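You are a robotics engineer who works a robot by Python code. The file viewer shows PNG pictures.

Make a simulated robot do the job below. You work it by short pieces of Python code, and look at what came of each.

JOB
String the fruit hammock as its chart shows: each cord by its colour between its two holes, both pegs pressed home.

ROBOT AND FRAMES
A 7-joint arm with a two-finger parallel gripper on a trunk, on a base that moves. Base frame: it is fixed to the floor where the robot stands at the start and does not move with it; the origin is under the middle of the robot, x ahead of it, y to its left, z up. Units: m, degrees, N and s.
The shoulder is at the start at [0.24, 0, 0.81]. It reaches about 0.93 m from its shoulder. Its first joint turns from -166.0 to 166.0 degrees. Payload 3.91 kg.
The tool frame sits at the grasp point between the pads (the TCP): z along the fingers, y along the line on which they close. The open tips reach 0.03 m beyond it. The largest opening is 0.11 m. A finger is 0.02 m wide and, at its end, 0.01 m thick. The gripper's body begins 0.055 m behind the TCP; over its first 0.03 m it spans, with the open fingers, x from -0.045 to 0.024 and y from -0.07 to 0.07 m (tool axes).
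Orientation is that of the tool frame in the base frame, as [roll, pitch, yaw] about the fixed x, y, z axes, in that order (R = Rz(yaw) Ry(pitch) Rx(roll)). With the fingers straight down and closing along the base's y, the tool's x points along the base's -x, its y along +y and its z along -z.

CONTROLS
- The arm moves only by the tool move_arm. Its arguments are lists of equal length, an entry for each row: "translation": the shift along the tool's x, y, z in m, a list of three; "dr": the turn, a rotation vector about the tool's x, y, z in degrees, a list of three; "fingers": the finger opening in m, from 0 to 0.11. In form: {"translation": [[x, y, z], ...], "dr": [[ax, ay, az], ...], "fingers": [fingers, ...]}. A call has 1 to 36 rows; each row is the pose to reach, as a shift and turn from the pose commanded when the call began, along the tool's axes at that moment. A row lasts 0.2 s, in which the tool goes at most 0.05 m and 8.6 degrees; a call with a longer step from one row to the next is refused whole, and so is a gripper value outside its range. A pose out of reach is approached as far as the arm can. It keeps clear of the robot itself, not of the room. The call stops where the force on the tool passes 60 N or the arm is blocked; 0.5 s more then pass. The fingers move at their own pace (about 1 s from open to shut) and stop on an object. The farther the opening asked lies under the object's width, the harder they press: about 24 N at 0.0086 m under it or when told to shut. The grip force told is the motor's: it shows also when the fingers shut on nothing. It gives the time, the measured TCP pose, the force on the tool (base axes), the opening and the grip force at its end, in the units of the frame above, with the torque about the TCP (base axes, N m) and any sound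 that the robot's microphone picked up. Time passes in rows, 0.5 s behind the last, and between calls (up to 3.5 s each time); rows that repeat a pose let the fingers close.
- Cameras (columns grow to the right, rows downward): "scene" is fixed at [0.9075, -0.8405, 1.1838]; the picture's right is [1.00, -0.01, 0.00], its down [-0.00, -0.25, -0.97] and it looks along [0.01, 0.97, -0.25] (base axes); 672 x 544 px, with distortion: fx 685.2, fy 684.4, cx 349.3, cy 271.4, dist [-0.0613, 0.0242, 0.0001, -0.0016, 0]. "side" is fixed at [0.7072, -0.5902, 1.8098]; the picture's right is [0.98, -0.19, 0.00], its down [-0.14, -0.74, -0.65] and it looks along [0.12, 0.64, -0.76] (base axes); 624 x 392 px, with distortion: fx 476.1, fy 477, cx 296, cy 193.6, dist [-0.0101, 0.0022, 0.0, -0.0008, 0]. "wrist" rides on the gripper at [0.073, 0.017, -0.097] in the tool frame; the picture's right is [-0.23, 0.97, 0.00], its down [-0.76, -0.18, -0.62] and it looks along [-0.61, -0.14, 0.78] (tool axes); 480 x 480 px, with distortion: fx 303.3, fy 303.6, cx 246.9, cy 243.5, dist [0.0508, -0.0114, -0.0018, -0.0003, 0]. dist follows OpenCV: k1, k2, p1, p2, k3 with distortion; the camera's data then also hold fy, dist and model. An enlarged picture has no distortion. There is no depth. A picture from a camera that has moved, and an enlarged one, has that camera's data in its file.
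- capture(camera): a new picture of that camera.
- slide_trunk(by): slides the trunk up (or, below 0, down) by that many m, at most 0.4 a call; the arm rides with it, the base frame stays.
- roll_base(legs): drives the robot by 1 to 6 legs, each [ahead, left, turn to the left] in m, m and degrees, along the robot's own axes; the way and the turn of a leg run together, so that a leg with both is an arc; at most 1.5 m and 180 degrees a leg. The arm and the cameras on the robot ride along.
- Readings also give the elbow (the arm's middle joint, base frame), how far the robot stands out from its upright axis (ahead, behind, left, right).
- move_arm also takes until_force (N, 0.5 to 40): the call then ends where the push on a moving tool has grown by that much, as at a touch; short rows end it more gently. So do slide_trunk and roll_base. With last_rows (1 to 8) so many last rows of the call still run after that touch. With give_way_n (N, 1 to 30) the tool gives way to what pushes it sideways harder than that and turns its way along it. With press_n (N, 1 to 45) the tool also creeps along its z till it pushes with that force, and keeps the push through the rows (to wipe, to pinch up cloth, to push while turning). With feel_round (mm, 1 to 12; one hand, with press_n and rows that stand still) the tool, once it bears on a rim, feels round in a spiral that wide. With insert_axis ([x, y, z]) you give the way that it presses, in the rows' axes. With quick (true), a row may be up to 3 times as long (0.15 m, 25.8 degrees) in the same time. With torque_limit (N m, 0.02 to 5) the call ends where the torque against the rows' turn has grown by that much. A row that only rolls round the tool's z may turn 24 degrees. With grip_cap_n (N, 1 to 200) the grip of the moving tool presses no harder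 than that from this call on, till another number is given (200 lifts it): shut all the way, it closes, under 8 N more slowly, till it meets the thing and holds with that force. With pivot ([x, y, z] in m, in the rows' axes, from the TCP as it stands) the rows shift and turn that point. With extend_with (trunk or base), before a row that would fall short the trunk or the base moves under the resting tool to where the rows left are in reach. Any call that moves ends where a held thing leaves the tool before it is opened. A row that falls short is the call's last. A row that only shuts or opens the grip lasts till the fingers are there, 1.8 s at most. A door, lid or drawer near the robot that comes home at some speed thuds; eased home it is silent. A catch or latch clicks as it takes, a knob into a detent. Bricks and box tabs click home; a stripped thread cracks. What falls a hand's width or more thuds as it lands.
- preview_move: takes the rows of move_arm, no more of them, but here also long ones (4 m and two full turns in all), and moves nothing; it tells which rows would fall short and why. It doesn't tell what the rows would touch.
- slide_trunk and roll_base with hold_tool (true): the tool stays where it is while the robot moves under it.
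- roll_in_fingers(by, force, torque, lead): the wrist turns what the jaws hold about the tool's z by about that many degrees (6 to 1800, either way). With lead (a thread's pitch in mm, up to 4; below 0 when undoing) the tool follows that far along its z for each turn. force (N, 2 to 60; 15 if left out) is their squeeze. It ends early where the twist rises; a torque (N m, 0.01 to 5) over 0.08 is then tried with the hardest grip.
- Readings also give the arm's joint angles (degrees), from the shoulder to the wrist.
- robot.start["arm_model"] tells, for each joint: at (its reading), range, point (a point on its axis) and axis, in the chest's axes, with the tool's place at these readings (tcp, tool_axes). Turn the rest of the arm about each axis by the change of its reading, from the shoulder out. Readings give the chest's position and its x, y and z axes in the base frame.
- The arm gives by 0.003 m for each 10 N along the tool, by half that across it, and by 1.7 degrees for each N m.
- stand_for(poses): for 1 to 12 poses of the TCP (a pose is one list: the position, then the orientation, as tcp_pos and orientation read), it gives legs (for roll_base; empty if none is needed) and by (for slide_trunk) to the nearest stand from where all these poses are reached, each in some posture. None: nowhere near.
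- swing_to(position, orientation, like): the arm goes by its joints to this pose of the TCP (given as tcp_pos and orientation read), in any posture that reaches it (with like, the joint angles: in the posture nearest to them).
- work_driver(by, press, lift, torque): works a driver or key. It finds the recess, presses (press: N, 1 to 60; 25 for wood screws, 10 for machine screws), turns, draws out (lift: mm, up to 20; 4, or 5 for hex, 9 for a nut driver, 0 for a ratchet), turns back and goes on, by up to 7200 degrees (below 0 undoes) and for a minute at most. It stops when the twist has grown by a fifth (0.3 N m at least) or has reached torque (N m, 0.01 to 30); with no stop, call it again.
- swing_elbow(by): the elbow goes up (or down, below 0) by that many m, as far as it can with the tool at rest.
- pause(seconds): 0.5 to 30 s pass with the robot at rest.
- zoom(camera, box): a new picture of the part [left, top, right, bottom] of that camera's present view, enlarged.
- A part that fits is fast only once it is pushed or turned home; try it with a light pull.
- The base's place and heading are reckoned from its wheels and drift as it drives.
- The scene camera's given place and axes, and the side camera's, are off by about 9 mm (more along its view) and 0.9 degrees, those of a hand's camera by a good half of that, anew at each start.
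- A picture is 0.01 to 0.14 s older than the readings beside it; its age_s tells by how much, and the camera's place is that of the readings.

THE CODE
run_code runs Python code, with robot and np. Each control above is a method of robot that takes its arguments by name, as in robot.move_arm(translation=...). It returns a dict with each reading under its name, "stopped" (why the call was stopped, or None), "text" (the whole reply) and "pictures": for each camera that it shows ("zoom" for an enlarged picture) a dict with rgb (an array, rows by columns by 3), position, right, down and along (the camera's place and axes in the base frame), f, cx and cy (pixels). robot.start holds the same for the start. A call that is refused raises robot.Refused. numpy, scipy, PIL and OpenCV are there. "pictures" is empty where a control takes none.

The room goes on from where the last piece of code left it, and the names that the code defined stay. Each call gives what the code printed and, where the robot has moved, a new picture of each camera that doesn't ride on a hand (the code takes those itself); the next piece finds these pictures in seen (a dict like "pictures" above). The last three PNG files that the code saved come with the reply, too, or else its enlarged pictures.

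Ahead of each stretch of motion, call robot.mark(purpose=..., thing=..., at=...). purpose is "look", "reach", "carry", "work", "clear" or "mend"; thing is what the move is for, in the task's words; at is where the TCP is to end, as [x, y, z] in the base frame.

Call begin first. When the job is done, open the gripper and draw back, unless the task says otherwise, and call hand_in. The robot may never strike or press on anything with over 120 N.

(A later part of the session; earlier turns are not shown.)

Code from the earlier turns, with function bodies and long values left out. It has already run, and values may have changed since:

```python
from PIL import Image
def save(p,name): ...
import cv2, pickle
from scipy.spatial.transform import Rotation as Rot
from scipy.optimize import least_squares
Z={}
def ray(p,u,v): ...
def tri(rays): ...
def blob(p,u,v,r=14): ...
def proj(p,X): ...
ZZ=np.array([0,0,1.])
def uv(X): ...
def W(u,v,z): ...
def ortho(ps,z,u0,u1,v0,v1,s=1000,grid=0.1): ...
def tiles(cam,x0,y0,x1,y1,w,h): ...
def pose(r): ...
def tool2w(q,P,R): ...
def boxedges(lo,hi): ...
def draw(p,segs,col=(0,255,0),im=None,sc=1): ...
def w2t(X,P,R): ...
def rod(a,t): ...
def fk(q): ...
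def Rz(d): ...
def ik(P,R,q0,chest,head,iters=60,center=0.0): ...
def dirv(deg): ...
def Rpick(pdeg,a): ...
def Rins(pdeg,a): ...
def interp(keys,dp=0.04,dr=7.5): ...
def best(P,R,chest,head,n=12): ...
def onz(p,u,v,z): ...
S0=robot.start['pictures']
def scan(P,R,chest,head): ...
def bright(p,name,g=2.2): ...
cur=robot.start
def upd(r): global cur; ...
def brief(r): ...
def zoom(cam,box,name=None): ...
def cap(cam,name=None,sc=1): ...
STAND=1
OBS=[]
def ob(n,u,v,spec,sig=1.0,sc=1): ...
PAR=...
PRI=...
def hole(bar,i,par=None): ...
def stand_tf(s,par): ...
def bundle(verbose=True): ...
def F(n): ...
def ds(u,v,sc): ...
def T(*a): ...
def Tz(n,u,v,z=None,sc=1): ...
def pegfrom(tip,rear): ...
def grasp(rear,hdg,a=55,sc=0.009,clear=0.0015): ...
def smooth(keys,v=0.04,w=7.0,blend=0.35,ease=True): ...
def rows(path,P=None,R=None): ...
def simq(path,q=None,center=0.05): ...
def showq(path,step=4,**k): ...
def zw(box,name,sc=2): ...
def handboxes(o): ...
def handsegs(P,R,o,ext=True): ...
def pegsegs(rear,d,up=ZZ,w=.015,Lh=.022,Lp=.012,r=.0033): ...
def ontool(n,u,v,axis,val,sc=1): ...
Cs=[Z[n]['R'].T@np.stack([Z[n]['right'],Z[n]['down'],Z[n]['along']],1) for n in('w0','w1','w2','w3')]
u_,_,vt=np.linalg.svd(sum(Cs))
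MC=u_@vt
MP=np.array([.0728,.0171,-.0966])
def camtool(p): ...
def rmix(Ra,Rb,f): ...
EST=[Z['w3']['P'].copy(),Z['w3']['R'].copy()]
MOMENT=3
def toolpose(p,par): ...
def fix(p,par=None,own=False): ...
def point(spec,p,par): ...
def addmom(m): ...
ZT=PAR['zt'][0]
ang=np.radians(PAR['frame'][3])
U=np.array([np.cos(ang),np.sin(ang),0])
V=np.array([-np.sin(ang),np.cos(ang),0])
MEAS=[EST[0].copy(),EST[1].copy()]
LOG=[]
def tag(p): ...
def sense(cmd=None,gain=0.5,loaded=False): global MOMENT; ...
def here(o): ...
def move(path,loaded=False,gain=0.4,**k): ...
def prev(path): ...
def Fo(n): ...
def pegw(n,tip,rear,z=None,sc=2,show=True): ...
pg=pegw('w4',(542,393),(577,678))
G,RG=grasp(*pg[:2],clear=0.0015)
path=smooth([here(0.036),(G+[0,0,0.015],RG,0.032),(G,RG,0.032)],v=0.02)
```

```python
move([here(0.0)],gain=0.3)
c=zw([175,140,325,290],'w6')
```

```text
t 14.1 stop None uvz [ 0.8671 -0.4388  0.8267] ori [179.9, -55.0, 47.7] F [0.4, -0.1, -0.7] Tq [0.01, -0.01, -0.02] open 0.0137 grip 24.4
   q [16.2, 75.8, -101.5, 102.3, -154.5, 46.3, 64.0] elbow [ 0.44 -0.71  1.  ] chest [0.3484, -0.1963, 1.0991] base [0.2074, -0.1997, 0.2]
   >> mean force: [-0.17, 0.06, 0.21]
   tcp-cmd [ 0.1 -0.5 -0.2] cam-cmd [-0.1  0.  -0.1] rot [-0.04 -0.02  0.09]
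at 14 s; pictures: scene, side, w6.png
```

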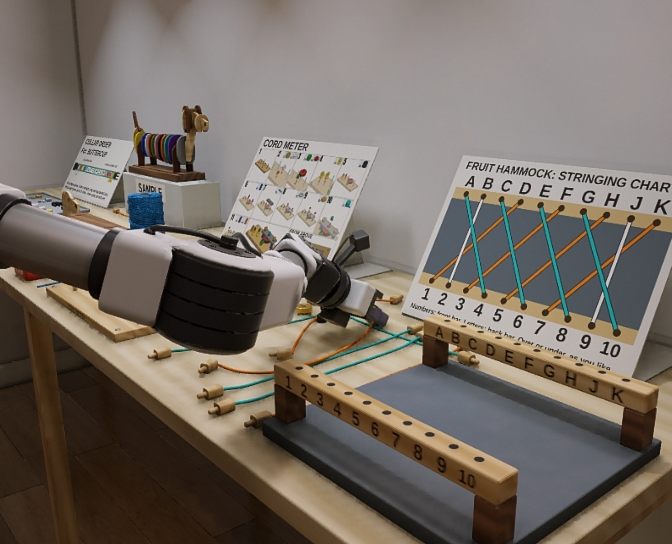

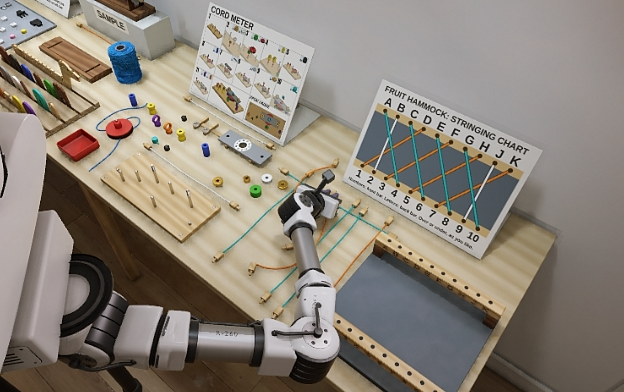

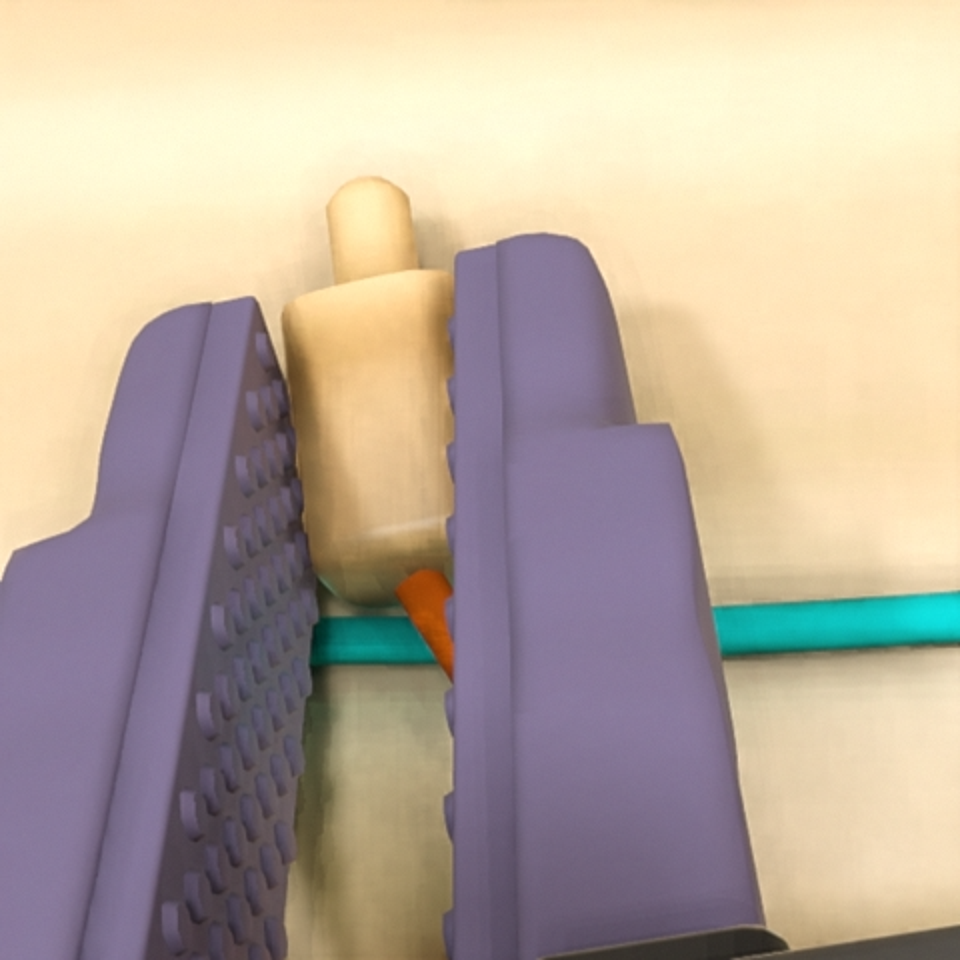

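```python
pg=pegw('w6',(368,179),(420,577))
HT=EST[1].T@(pg[0]+0.034*dirv(pg[1])-EST[0]);HD=EST[1].T@dirv(pg[1]);print(HT,HD)
HD=np.array([np.cos(np.radians(55)),0,np.sin(np.radians(55))])
Rm=Rpick(30,45)
path=smooth([here(0),(EST[0]+[0,0,0.05]-0.005*U,EST[1],0),(W(.77,-.44,1.04),Rpick(15,52),0),(W(.63,-.45,1.19),Rm,0),(W(.68,-.56,1.225),Rm,0),(W(.685,-.655,1.215),Rm,0)],v=0.035)
q=showq(path);prev(path)
def insP(bar,i,h,R): return hole(bar,i)+[0,0,h]-R@HT
RI=Rins(90,55)
p2=smooth([path[-1],(W(.685,-.66,1.185),Rm,0),(W(.69,-.75,1.14),Rpick(50,25),0),(W(.72,-.88,1.04),Rpick(80,-20),0),(insP(1,9,0.03,RI),RI,0)],v=0.03)
showq(p2,q=q)
```

```text
peg [ 0.8766 -0.4374  0.8076] [7.7404 0.0349]
[0.0091257  0.00031812 0.04673483] [5.73282028e-01 5.69646423e-04 8.19357915e-01]
0 [ 0.865 -0.438  0.844] [  17.   76. -100.  104. -153.   48.   62.] 0.0 [ 0.44 -0.71  1.01]
4 [ 0.812 -0.439  0.966] [  24.   86.  -89.  118. -134.   56.   54.] 0.0 [ 0.41 -0.74  1.07]
8 [ 0.736 -0.442  1.076] [  32.   93.  -73.  127. -110.   62.   43.] 0.0 [ 0.36 -0.77  1.13]
12 [ 0.647 -0.452  1.174] [ 38.  96. -54. 128. -83.  73.  28.] 0.0 [ 0.32 -0.78  1.16]
16 [ 0.674 -0.551  1.221] [ 41.  95. -50. 112. -75.  79.   8.] 0.0 [ 0.3  -0.79  1.15]
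20 [ 0.685 -0.655  1.215] [ 45.  93. -52. 100. -71.  82.  -8.] 0.0 [ 0.28 -0.79  1.14]
21 every row is in reach
0 [ 0.685 -0.657  1.2  ] [ 46.  92. -54. 101. -72.  81.  -9.] 0.0 [ 0.27 -0.79  1.13]
4 [ 0.69  -0.737  1.146] [ 42.  98. -64.  81. -67.  95. -40.] 0.0 [ 0.3  -0.78  1.17]
8 [ 0.704 -0.809  1.095] [ 35. 106. -80.  68. -75. 100. -67.] 0.0 [ 0.34 -0.76  1.2 ]
12 [ 0.724 -0.873  1.041] [ 29. 106. -93.  64. -92.  95. -85.] 0.0 [ 0.38 -0.75  1.2 ]
16 [ 0.799 -0.89   0.966] [  17.  100. -102.   54. -109.   85.  -91.] 0.0 [ 0.44 -0.72  1.15]
17 [ 0.807 -0.891  0.959] [  16.   99. -103.   52. -111.   84.  -91.] 0.0 [ 0.45 -0.71  1.15]
at 14 s; pictures: scene, side
```

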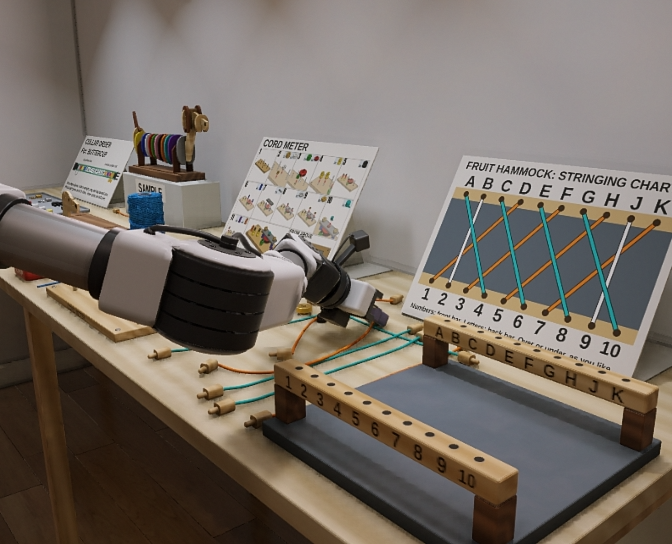

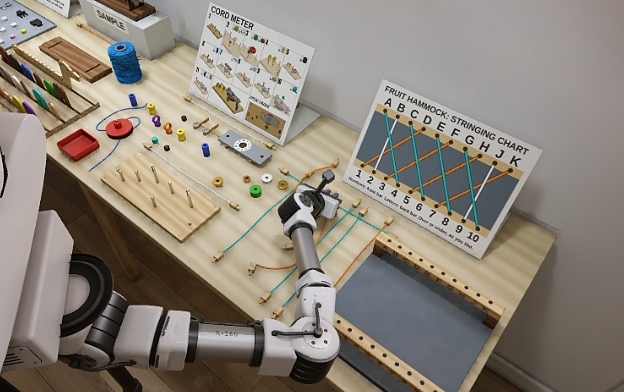

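```python
robot.mark(purpose='carry',thing='orange cord 7-K, peg for K',at=insP(1,9,-0.012,RI).round(3).tolist())
move(path)
a=zoom('scene',[230,0,450,420],'z1')
```

```text
t 18.8 stop None uvz [ 0.6845 -0.6542  1.2148] ori [179.8, -45.1, 69.9] F [0.4, -0.9, 0.7] Tq [-0.02, -0.01, 0.0] open 0.0137 grip 24.1
   q [47.9, 96.9, -56.1, 100.3, -67.4, 77.2, -9.7] elbow [ 0.26 -0.79  1.16] chest [0.3471, -0.1979, 1.102] base [0.2074, -0.1997, 0.2]
   tcp-cmd [-0.5  0.8 -0.2] cam-cmd [0.1 1.2 0.8] rot [-0.12 -0.13 -0.04]
at 19 s; pictures: scene, side, z1.png
```

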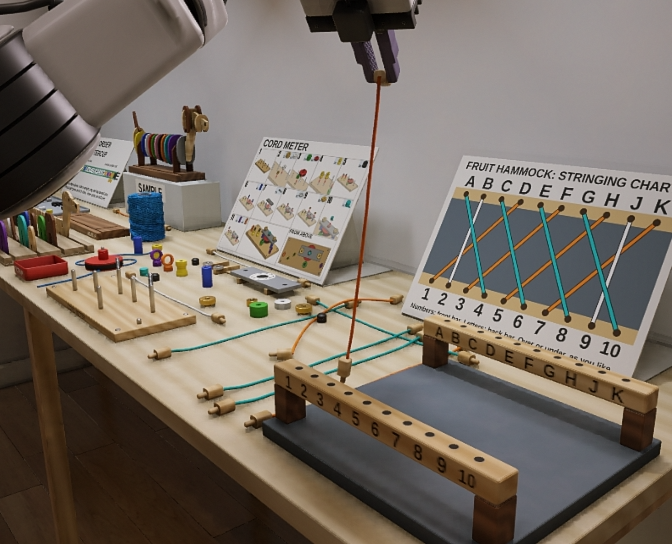

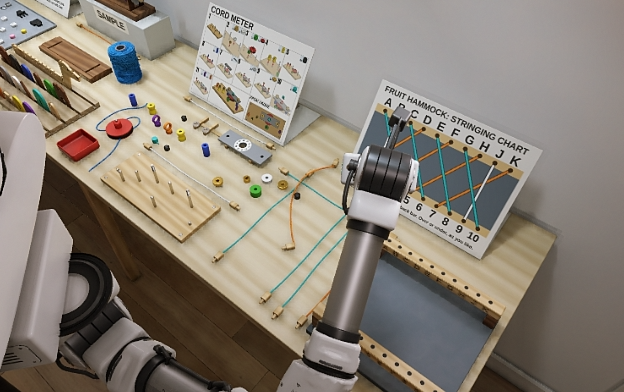

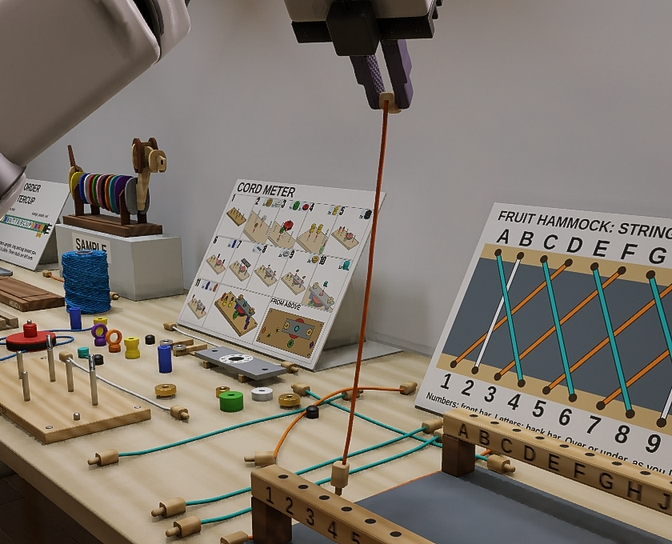

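```python
a=zoom('scene',[310,330,410,410],'h1')
b=zoom('scene',[335,20,425,110],'h2')
c=zoom('side',[320,230,420,310],'h3')
rear=EST[0]+EST[1]@(HT-0.034*HD);print(uv(rear))
print(proj(F('h1'),[rear-[0,0,0.335],rear-[0,0,0.369]]))
print(robot.capture(camera='side')['text'])
```

```text
[ 0.69029837 -0.65188642  1.19442451]
[[454.402861   204.17574022]
 [453.18073284 376.06204851]]
taken
at 22 s; pictures: h1.png, h2.png, h3.png
```

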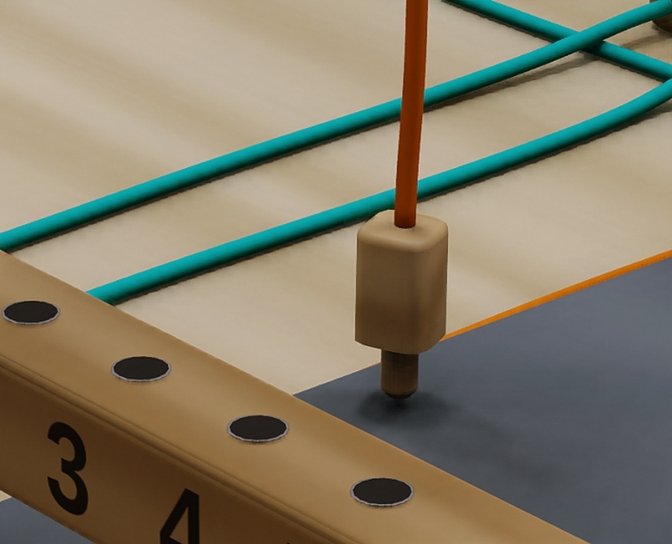

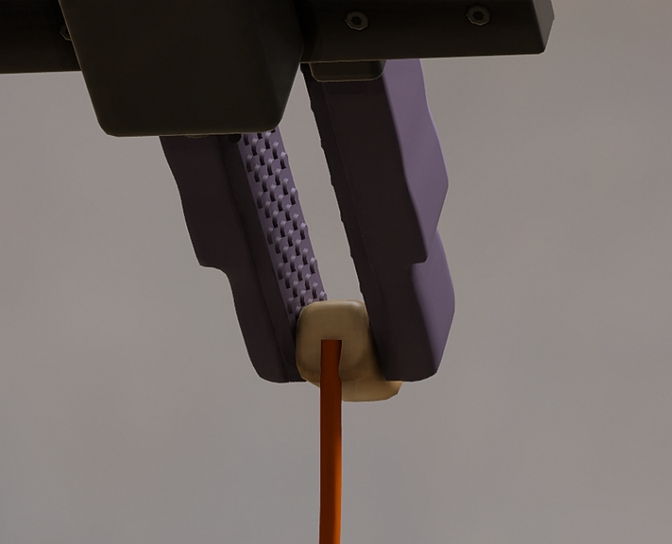

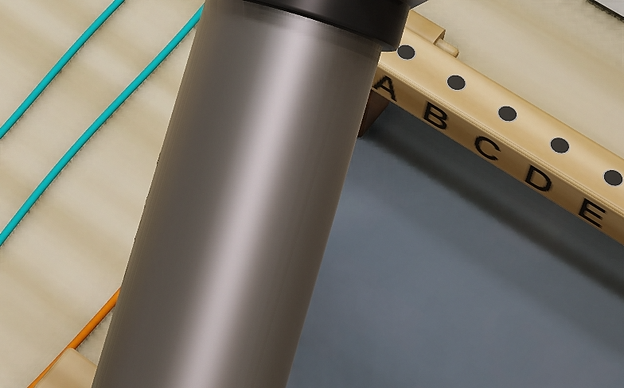

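```python
def byrear(H,R,o=0): return (H-R@(HT-0.034*HD),R,o)
def bytip(X,R,o=0): return (X-R@HT,R,o)
path=smooth([here(0),byrear(W(.69,-.675,1.18),Rm),byrear(W(.69,-.79,1.15),Rpick(48,25)),byrear(W(.695,-.875,1.10),Rpick(68,0)),byrear(W(.73,-.905,1.02),Rpick(85,-25)),bytip(hole(1,9)+[0,0,.04],RI),bytip(hole(1,9)+[0,0,.010],RI)],v=0.028)
showq(path);
move(path)
def zat(cam,X,half,name):
    p=fix(dict(S0[cam],cam=cam));c=proj(p,X)[0];h,w=np.asarray(S0[cam]['rgb']).shape[:2]
    hx=half;hy=half*h/w
    cx=np.clip(c[0],hx,w-hx);cy=np.clip(c[1],hy,h-hy)
    return zoom(cam,[cx-hx,cy-hy,cx+hx,cy+hy],name)
def look3(X,tagn):
    zat('scene',X+[0,0,.012],56,tagn+'s');zat('side',X+[0,0,.012],52,tagn+'d');zw([175,105,305,235],tagn+'w')
look3(hole(1,9),'K')
```

```text
0 [ 0.685 -0.666  1.208] [ 48.  96. -57.  99. -68.  78. -12.] 0.0 [ 0.26 -0.79  1.16]
4 [ 0.69  -0.771  1.175] [ 41. 102. -65.  72. -65.  97. -44.] 0.0 [ 0.31 -0.78  1.19]
8 [ 0.697 -0.845  1.132] [ 31. 109. -81.  54. -73. 105. -75.] 0.0 [ 0.36 -0.75  1.22]
12 [ 0.72  -0.88   1.063] [ 28. 108. -93.  60. -90.  96. -88.] 0.0 [ 0.38 -0.74  1.21]
16 [ 0.784 -0.89   0.988] [  19.  101. -101.   56. -107.   87.  -91.] 0.0 [ 0.43 -0.72  1.17]
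19 [ 0.807 -0.891  0.939] [  15.   97. -103.   52. -112.   83.  -90.] 0.0 [ 0.45 -0.71  1.14]
t 26.5 stop None uvz [ 0.8067 -0.8915  0.9405] ori [-179.9, 35.3, 129.7] F [0.5, 0.9, 0.0] Tq [0.0, 0.03, -0.01] open 0.0137 grip 23.7
   q [15.3, 97.4, -103.6, 52.2, -111.3, 82.6, -90.1] elbow [ 0.45 -0.71  1.14] chest [0.3492, -0.197, 1.0993] base [0.2074, -0.1997, 0.2]
   tcp-cmd [ 0.2 -0.1  1.4] cam-cmd [ 0.1 -0.4  0.3] rot [-0.29  0.11 -0.12]
at 27 s; pictures: scene, side, Ks.png, Kd.png, Kw.png
```

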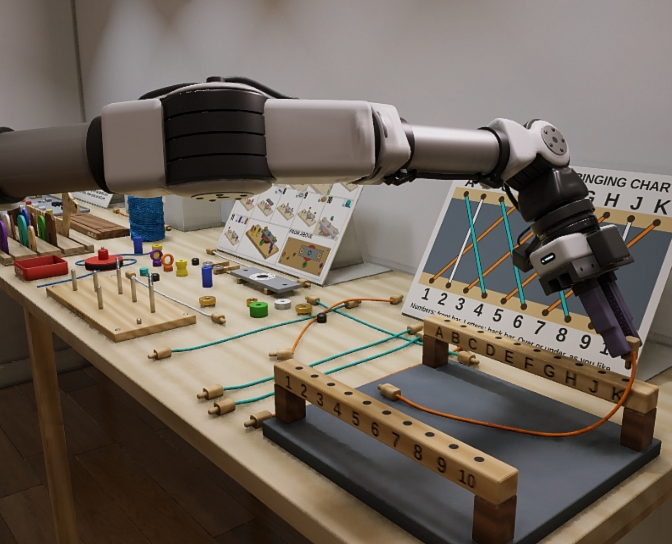

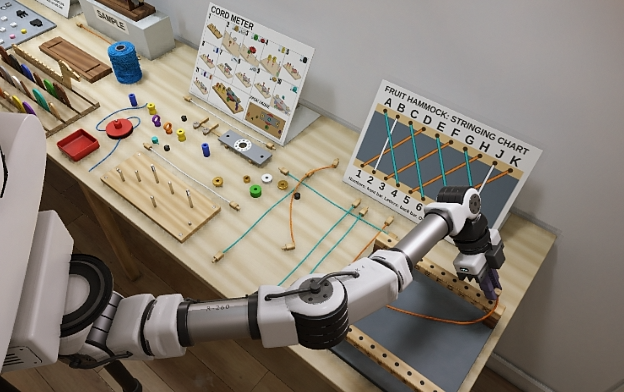

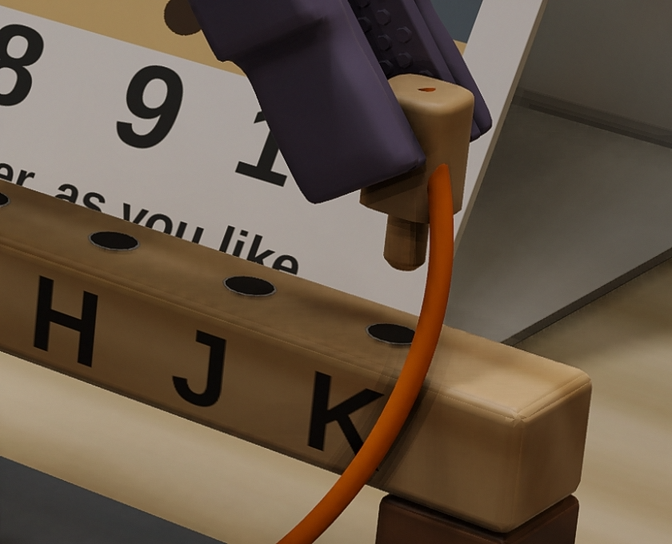

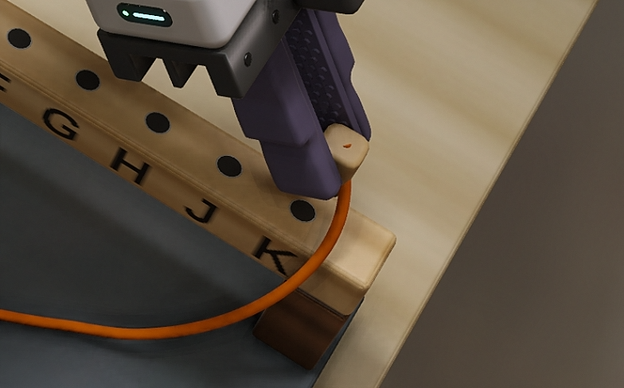

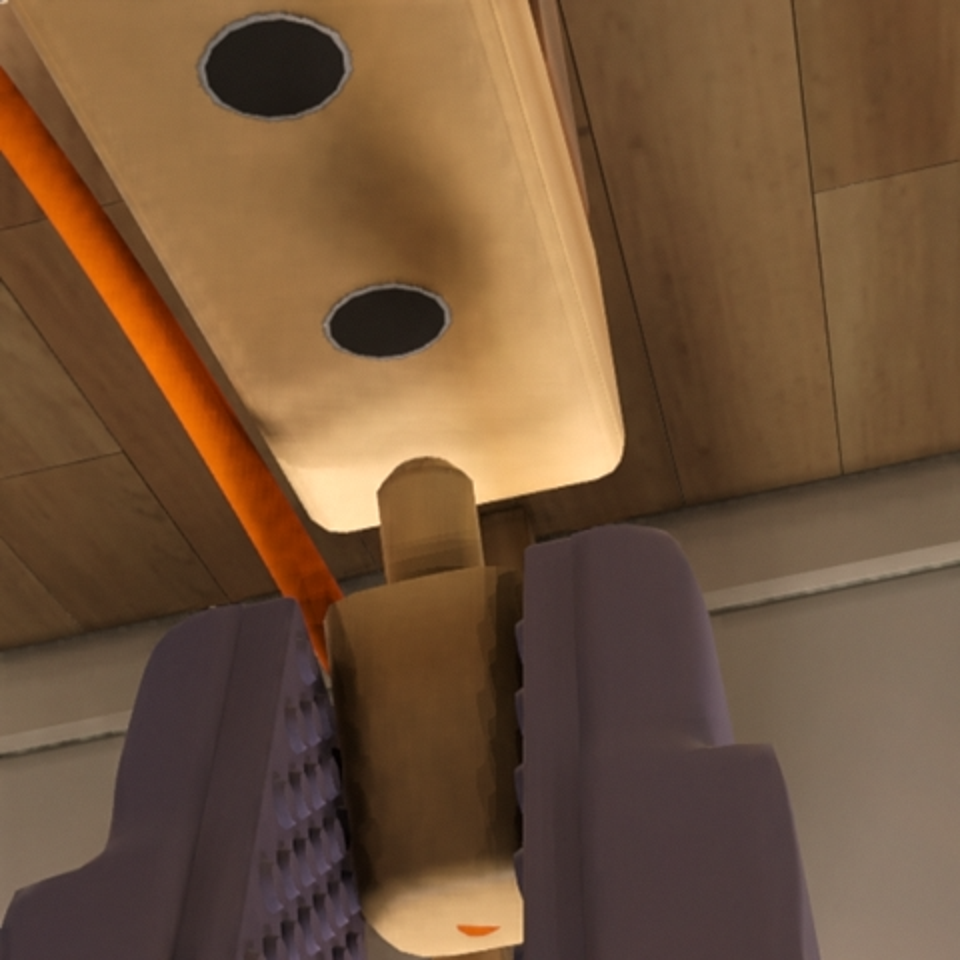

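```python
def circ(C,r,n=16):
    ps=[C+r*(np.cos(t)*U+np.sin(t)*V) for t in np.linspace(0,2*np.pi,n+1)];return list(zip(ps[:-1],ps[1:]))
def heldsegs(P=None,R=None):
    P,R=MEAS if P is None else (P,R)
    d=R@HD;return pegsegs(P+R@HT-0.034*d,d,up=R[:,1],r=.0035)
def overlay(tagn,bar,i):
    ims=[]
    for n,sc in((tagn+'s',2),(tagn+'w',2)):
        p=F(n);im=draw(p,heldsegs(),sc=sc,col=(0,255,0));im=draw(p,circ(hole(bar,i),.0047)+circ(hole(bar,max(i-1,0)),.0047),im=im,sc=sc,col=(0,160,255))
        c=proj(p,hole(bar,i)+[0,0,.018])[0]*sc;x=int(np.clip(c[0]-260,0,im.shape[1]-520));y=int(np.clip(c[1]-420,0,im.shape[0]-840));ims.append(im[y:y+840,x:x+520])
    Image.fromarray(np.hstack(ims)).save('ov.png')
overlay('K',1,9)
X,e=T('Ks',(428,89),'Kd',(347,146),'Kw',ds(478,929,2));print(uv(X),e,uv(MEAS[0]+MEAS[1]@(HT-.034*HD)))
X,e=T('Ks',(391,333),'Kd',(302,211),'Kw',ds(387,320,2));print(uv(X),e,uv(hole(1,9)))
```

```text
[ 0.80694322 -0.91197148  0.93165195] 0.0012654884881972577 [ 0.80688186 -0.91089527  0.9299639 ]
[ 0.80631742 -0.91058924  0.88494262] 0.0012914106382833435 [ 0.80683658 -0.91079117  0.88557712]
at 27 s; pictures: ov.png
```

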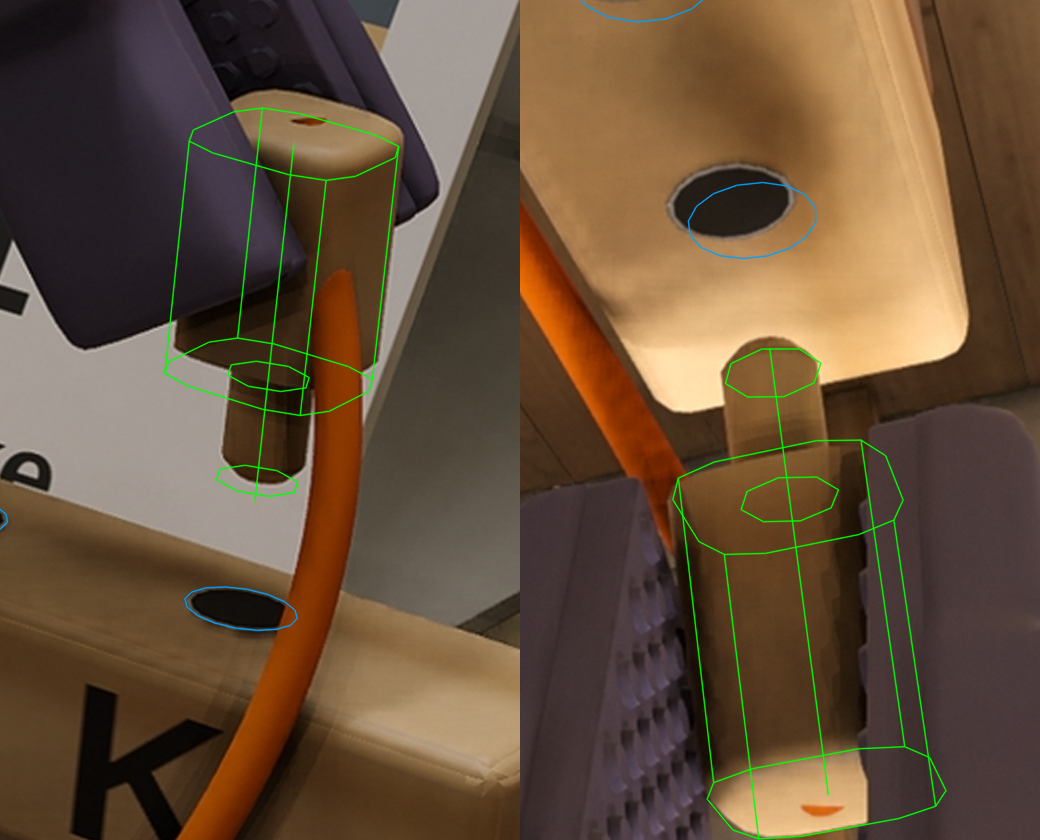

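```python
def findholes(p,bar,idxs,off=np.zeros(3),rad=.0042,dbg=False):
    """centres of dark hole discs near their expected places"""
    q=fix(p);im=np.asarray(p['rgb']).astype(float);g=im[...,0];out={}
    for i in idxs:
        C=hole(bar,i)+off
        if (C-q['position'])@q['along']<0.03: continue
        ring=proj(q,[C+rad*(np.cos(t)*U+np.sin(t)*V) for t in np.linspace(0,6.283,24,endpoint=False)]);c=proj(q,C)[0]
        ext=np.abs(ring-c).max(0);ar=cv2.contourArea(ring.astype(np.float32))
        x0,y0=(c-ext*2.2-3).astype(int);x1,y1=(c+ext*2.2+4).astype(int)
        if c[0]-ext[0]<1 or c[1]-ext[1]<1 or c[0]+ext[0]>g.shape[1]-2 or c[1]+ext[1]>g.shape[0]-2: continue
        x0=max(x0,0);y0=max(y0,0);w=g[y0:y1,x0:x1];ws=cv2.GaussianBlur(w,(0,0),1)
        yy,xx=np.mgrid[y0:y0+w.shape[0],x0:x0+w.shape[1]];near=((xx-c[0])/ext[0])**2+((yy-c[1])/ext[1])**2<1
        lo=np.percentile(ws[near],15);hi=np.percentile(ws,65)
        n,l,s,cen=cv2.connectedComponentsWithStats((ws<lo+0.4*(hi-lo)).astype(np.uint8),connectivity=4)
        bestk=None
        for k in range(1,n):
            cc=cen[k]+[x0,y0];ok=0.7<s[k,4]/ar<1.45 and abs(s[k,2]/(2*ext[0])-1)<0.25 and abs(s[k,3]/(2*ext[1])-1)<0.35
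            if dbg:print(i,k,s[k],ar,ext)
            if ok and (bestk is None or np.linalg.norm(cc-c)<np.linalg.norm(bestk-c)):bestk=cc
        if bestk is not None: out[i]=bestk+(c-cv2.moments(ring.astype(np.float32))['m10']/ar*np.array([1,0])-cv2.moments(ring.astype(np.float32))['m01']/ar*np.array([0,1]))
    return out
pw=zw([110,0,350,240],'Kw2')
for n in('Kw2','Kw','Ks','Kd'):
    hs=findholes(Z[n],1,range(10));print(n,{i:(c-proj(F(n),hole(1,i))[0]).round(1) for i,c in hs.items()})
    if n!='Kw':
        for i,c in hs.items(): OBS.append((n,c[0],c[1],('hole',1,i),0.7))
addmom(MOMENT);addmom(Z['h2']['mom'])
PAR['Lrear1']=HT-.034*HD
ob('Ks',428,89,('tool','rear1'),1.2);ob('Kd',347,146,('tool','rear1'),1.2);ob('Kw',478,927,('tool','rear1'),2,2);ob('h2',331,340,('tool','rear1'),2)
ob('Kw',295,598,('pad',1,-1),1,2);ob('Kw',525,547,('pad',1,1),1,2)
bundle();print(PAR['Lrear1'],HT-.034*HD)
```

```text
Kw2 {7: array([-8.8, -6.7]), 8: array([-7.2, -5.6]), 9: array([-5.9, -5.6])}
Kw {8: array([-12.9, -10.1]), 9: array([-10.2,  -9.5])}
Ks {7: array([0.5, 0.2]), 8: array([0.4, 0.5]), 9: array([-0.7,  0.4])}
Kd {5: array([0.7, 0.8]), 6: array([0.7, 0.7]), 7: array([0.7, 0.8]), 8: array([0.8, 1. ]), 9: array([0.7, 0.4])}
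scene [ 0.0006  0.0013  0.0027 -0.0094 -0.0004  0.0043] +- [0.0011 0.0009 0.0014 0.0005 0.0012 0.0005]
side [ 0.0018  0.0036  0.0112  0.0038 -0.0066 -0.0003] +- [0.0016 0.0018 0.0015 0.0015 0.0014 0.0013]
wrist [ 0.0051  0.0005 -0.0072 -0.0044  0.0045 -0.0023] +- [0.0002 0.0004 0.0005 0.0013 0.0013 0.001 ]
st0 [-0.0012  0.0025  0.0009] +- [0.0021 0.0039 0.0053]
frame [ 8.56700e-01 -1.43700e-01  8.85400e-01  3.97082e+01  2.80000e-02
  2.39600e-01] +- [0.0004 0.0006 0.0008 0.0701 0.     0.0004]
pad [9.8000e-03 2.9800e-02 9.0000e-04 1.0005e+00] +- [0.0001 0.0005 0.0001 0.0023]
zt [0.8075] +- [0.0009]
m0 [-0.     -0.0001  0.     -0.     -0.0002  0.0002] +- [0.0005 0.0006 0.0005 0.0012 0.0012 0.0012]
m1 [ 0.      0.0002  0.0002  0.0004 -0.0002 -0.0002] +- [0.0005 0.0006 0.0006 0.0012 0.0011 0.0012]
m2 [-0.0002  0.0002 -0.0004 -0.0005  0.0007  0.0002] +- [0.0005 0.0006 0.0005 0.0011 0.0013 0.001 ]
m3 [-0.0003 -0.0003 -0.0005 -0.      0.0004 -0.0005] +- [0.0005 0.0006 0.0006 0.0012 0.0012 0.0012]
m7 [ 0.0005  0.0001  0.0013 -0.0001 -0.0003 -0.0002] +- [0.0006 0.0005 0.0006 0.0012 0.0012 0.0012]
m6 [ 0.0001 -0.      0.      0.     -0.     -0.    ] +- [0.0005 0.0006 0.0005 0.0012 0.0012 0.0012]
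rms 0.4255705328674507
[-0.01121871 -0.00033378  0.01864536] [-0.0103759   0.00031812  0.01888366]
at 27 s; pictures: Kw2.png
```

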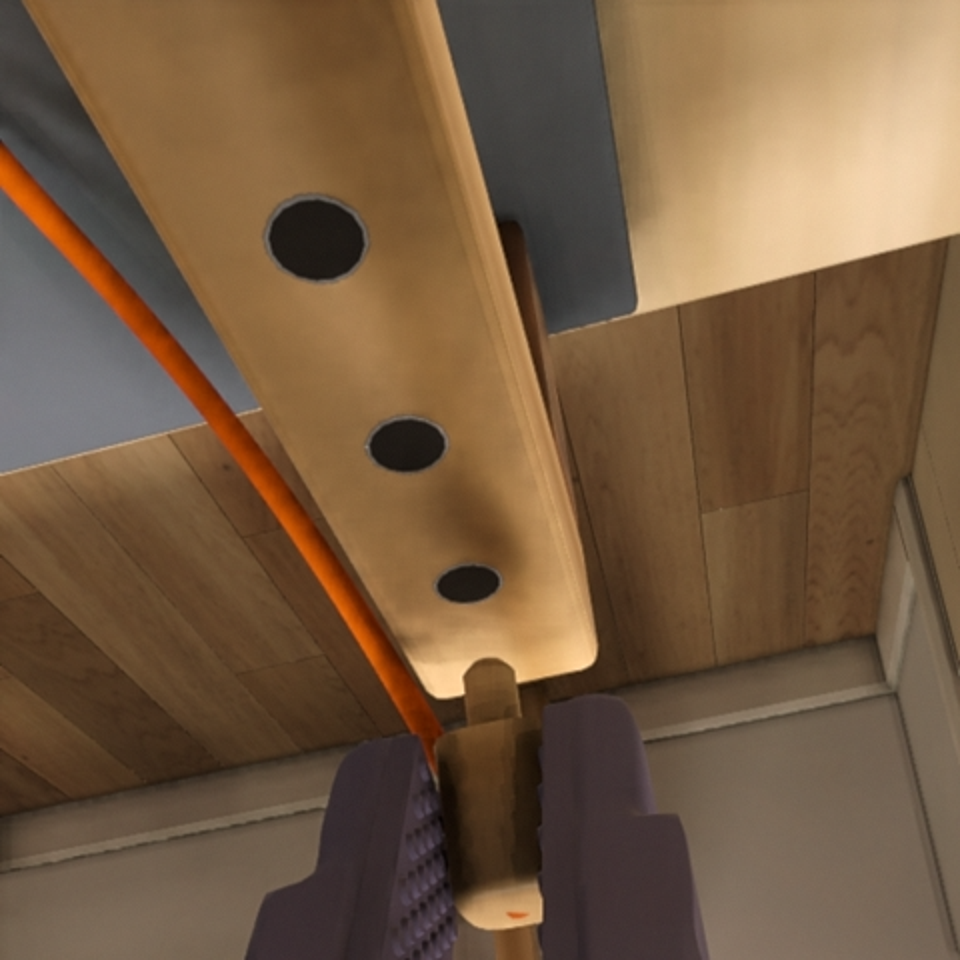

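```python
def localize(bar,name='lw',save_=False):
    p=zoom('wrist',[110,0,350,240]);Z[name]=p
    if save_: Image.fromarray(p['rgb']).resize((960,960),Image.BICUBIC).save(name+'.png')
    hs=findholes(p,bar,range(10));q=fix(p)
    if not hs: print('no holes found');return
    def res(d): return np.r_[np.concatenate([(proj(q,hole(bar,i)-d)[0]-c)/0.7 for i,c in hs.items()]),d/0.0012]
    s=least_squares(res,np.zeros(3),x_scale=1e-3);d=s.x
    print('   holes',list(hs),'shift mm',(uv(d)*1000).round(2),'res',s.fun.round(1))
    EST[0]=EST[0]+d;MEAS[0]=MEAS[0]+d
    for pp in Z.values():
        if pp.get('mom')==MOMENT: pp['P']=MEAS[0].copy()
def newmoment():
    global MOMENT
    MOMENT+=1
newmoment()
HT=PAR['Lrear1']+0.034*HD
zat('scene',hole(1,9)+[0,0,.012],56,'Qs');zw([175,105,305,235],'Qw')
localize(1)
overlay('Q',1,9)
print('tip-hole mm',(uv(MEAS[0]+MEAS[1]@HT-hole(1,9))*1000).round(2), uv(MEAS[1]@HD))
```

```text
holes [7, 8, 9] shift mm [ 0.49 -0.09  1.44] res [ 0.2 -0.3  0.1 -0.2 -0.3  0.9  0.4  0.2  1.2]
tip-hole mm [ 0.76 -1.1  12.68] [-8.00981911e-04 -2.01636665e-03 -9.99997646e-01]
at 27 s; pictures: Qs.png, Qw.png, ov.png
```

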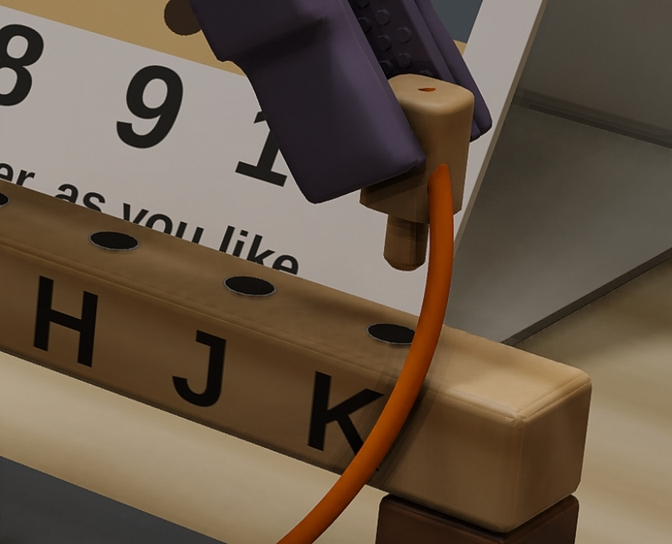

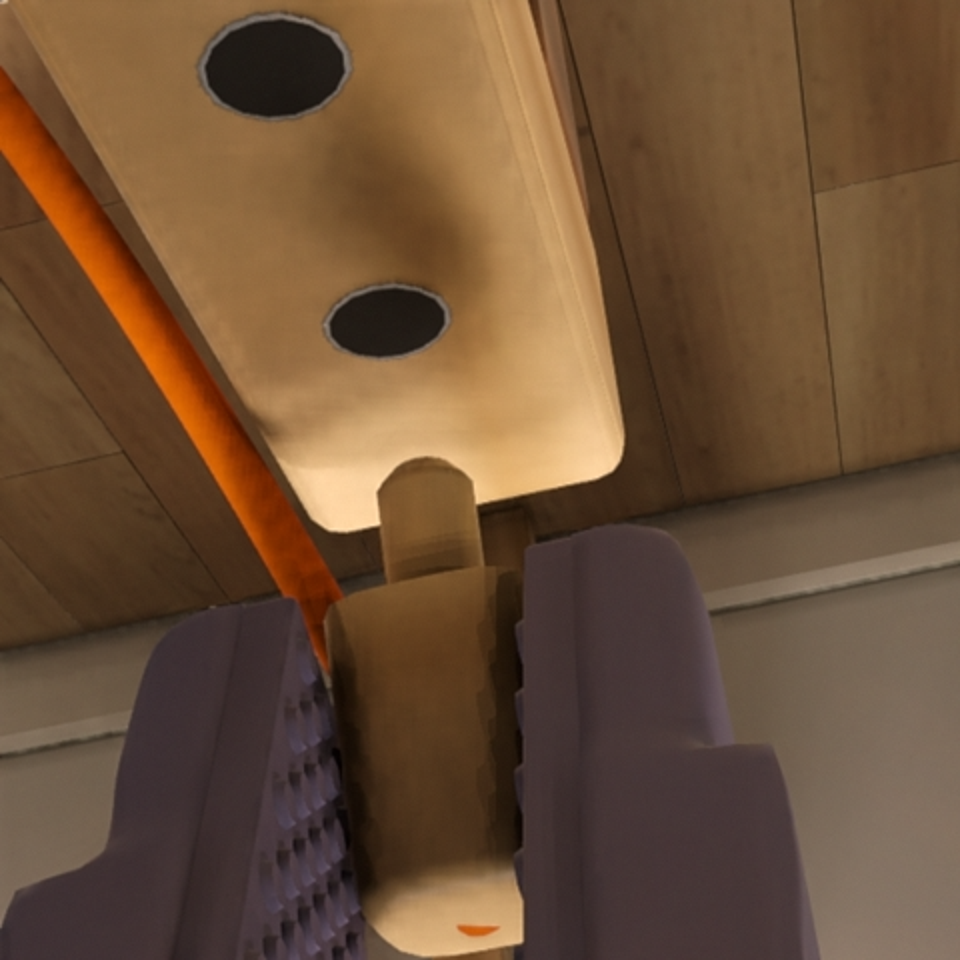

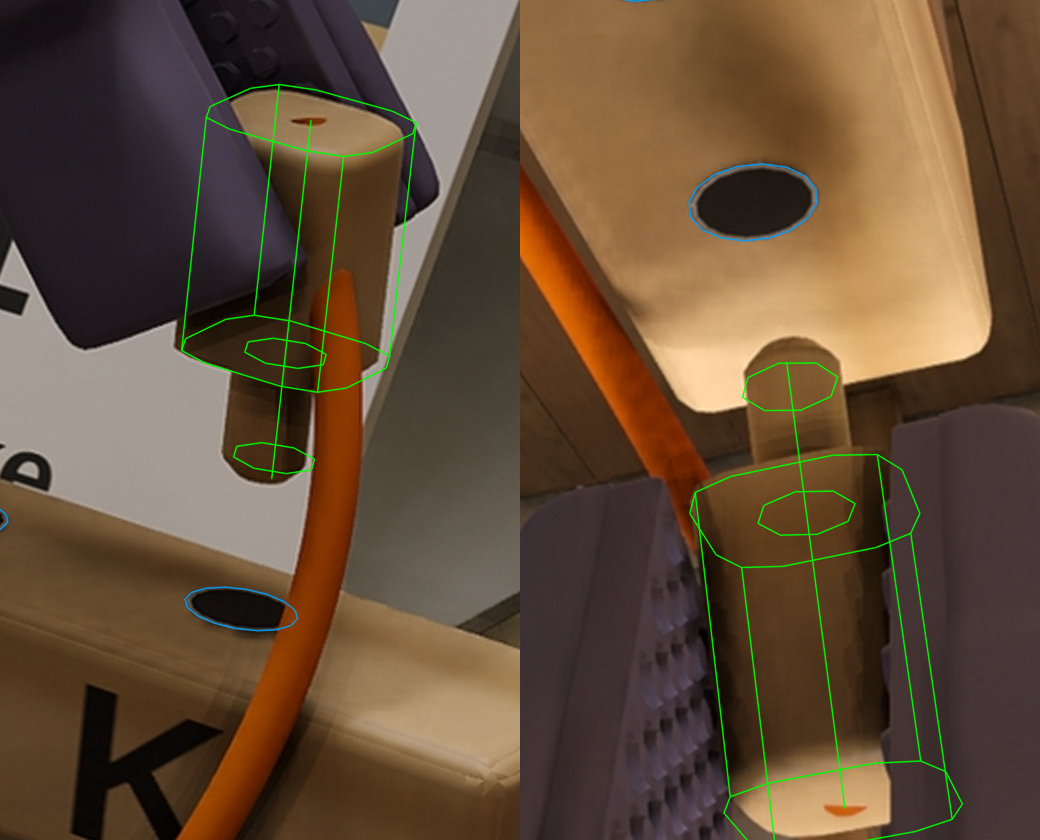

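```python
rearT=HT-0.034*HD
HT=HT+MEAS[1].T@(0.0003*U+0.001*V-0.0003*ZZ);HD=(HT-rearT)/np.linalg.norm(HT-rearT)
def Rplumb(R):
    d=R@HD;ax=np.cross(d,-ZZ);s=np.linalg.norm(ax)
    return R if s<1e-9 else rod(ax/s,np.arcsin(s))@R
RJ=Rplumb(RI);H=hole(1,9)
path=[bytip(H+[0,0,h],RJ) for h in(.008,.004,0,-.004,-.008,-.012,-.014)]
robot.mark(purpose='work',thing='orange cord 7-K, peg into K',at=path[-1][0].round(3).tolist())
r=move(path,until_force=8,loaded=True)
print('tip-hole mm',(uv(MEAS[0]+MEAS[1]@HT-H)*1000).round(2),'F',uv(np.array(r['contact_force'])).round(1))
look3(H-[0,0,.005],'Q')
```

```text
t 28.6 stop stopped in row 7: the force on the tool changed by as much as was asked; the commanded pose now lies on the row's line, as far along as the tool got uvz [ 0.8056 -0.8916  0.9196] ori [-179.1, 37.1, 130.3] F [1.1, 0.5, 1.1] Tq [-0.02, -0.06, 0.03] open 0.0137 grip 23.9
   q [15.1, 96.1, -105.5, 53.3, -113.2, 81.7, -87.9] elbow [ 0.45 -0.71  1.13] chest [0.3492, -0.197, 1.0992] base [0.2074, -0.1997, 0.2]
   >> stopped in row 7: the force on the tool changed by as much as was asked; the commanded pose now lies on the row's line, as far along as the tool got
tip-hole mm [-0.45 -1.   -8.67] F [ 1.2 -0.3  1.1]
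at 29 s; pictures: scene, side, Qs.png, Qd.png, Qw.png
```

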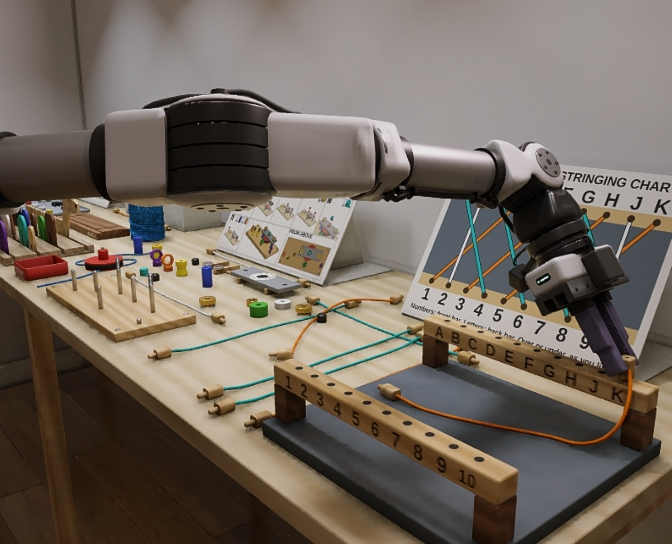

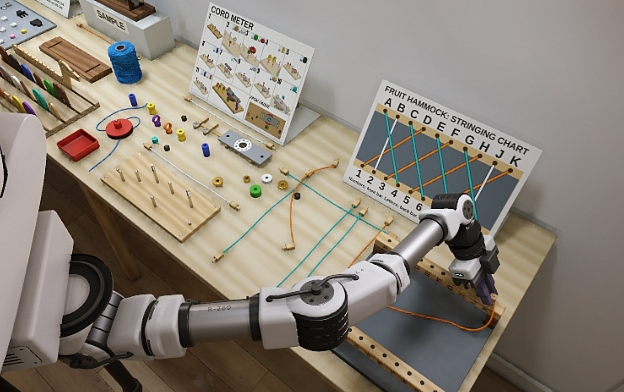

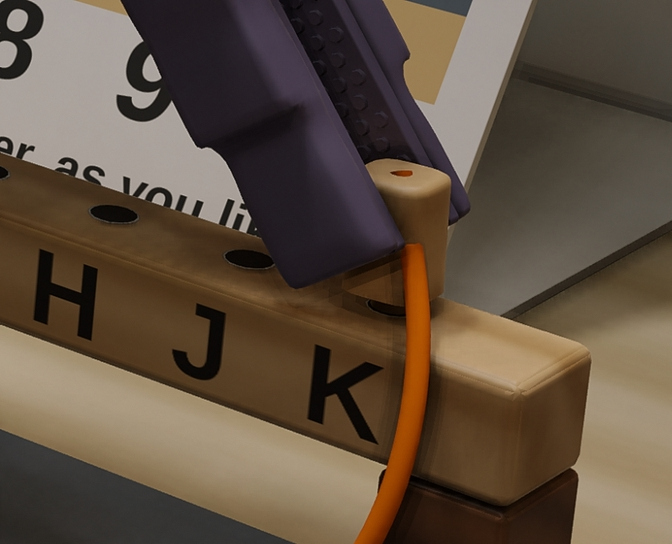

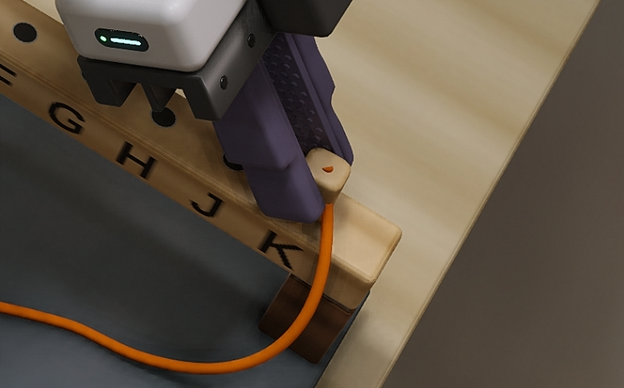

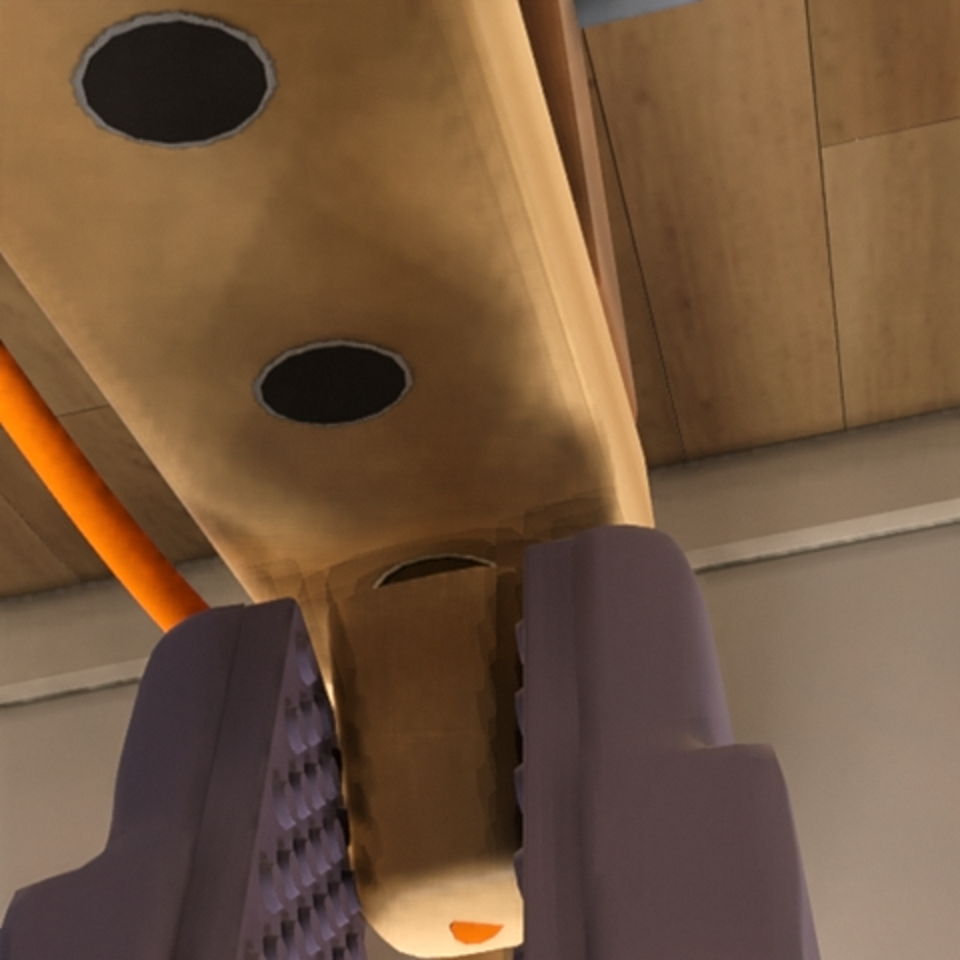

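```python
localize(1)
print('tip-hole mm',(uv(MEAS[0]+MEAS[1]@HT-H)*1000).round(2))
P,R=EST
path=[(P+[0,0,-d],R,0) for d in(.002,.004,.006,.008,.009,.009,.009)]
r=move(path,until_force=22,loaded=True)
print('tip-hole mm',(uv(MEAS[0]+MEAS[1]@HT-H)*1000).round(2),'F',uv(np.array(r['contact_force'])).round(1))
look3(H-[0,0,.005],'Q')
```

```text
holes [6, 7, 8] shift mm [ 0.21  0.98 -0.23] res [ 0.  -0.2 -0.   0.3 -0.  -0.  -0.4  0.7 -0.2]
tip-hole mm [-0.25 -0.02 -8.9 ]
t 30.1 stop None uvz [ 0.806  -0.8917  0.9149] ori [-179.6, 37.2, 130.0] F [1.6, -1.9, 10.2] Tq [-0.16, -0.15, 0.04] open 0.0137 grip 24.4
   q [15.2, 95.8, -105.7, 53.7, -113.6, 81.1, -87.3] elbow [ 0.45 -0.71  1.13] chest [0.3474, -0.197, 1.099] base [0.2074, -0.1997, 0.2]
    heard snap
   >> mean force: [3.29, -1.01, 9.66] | heard: snap
   tcp-cmd [-0.3 -1.6  5. ] cam-cmd [0.1 0.1 5.2] rot [-0.15 -0.4   0.08]
tip-hole mm [ -0.02  -0.86 -12.77] F [ 0.  -2.5 10.2]
at 30 s; pictures: scene, side, Qs.png, Qd.png, Qw.png
```

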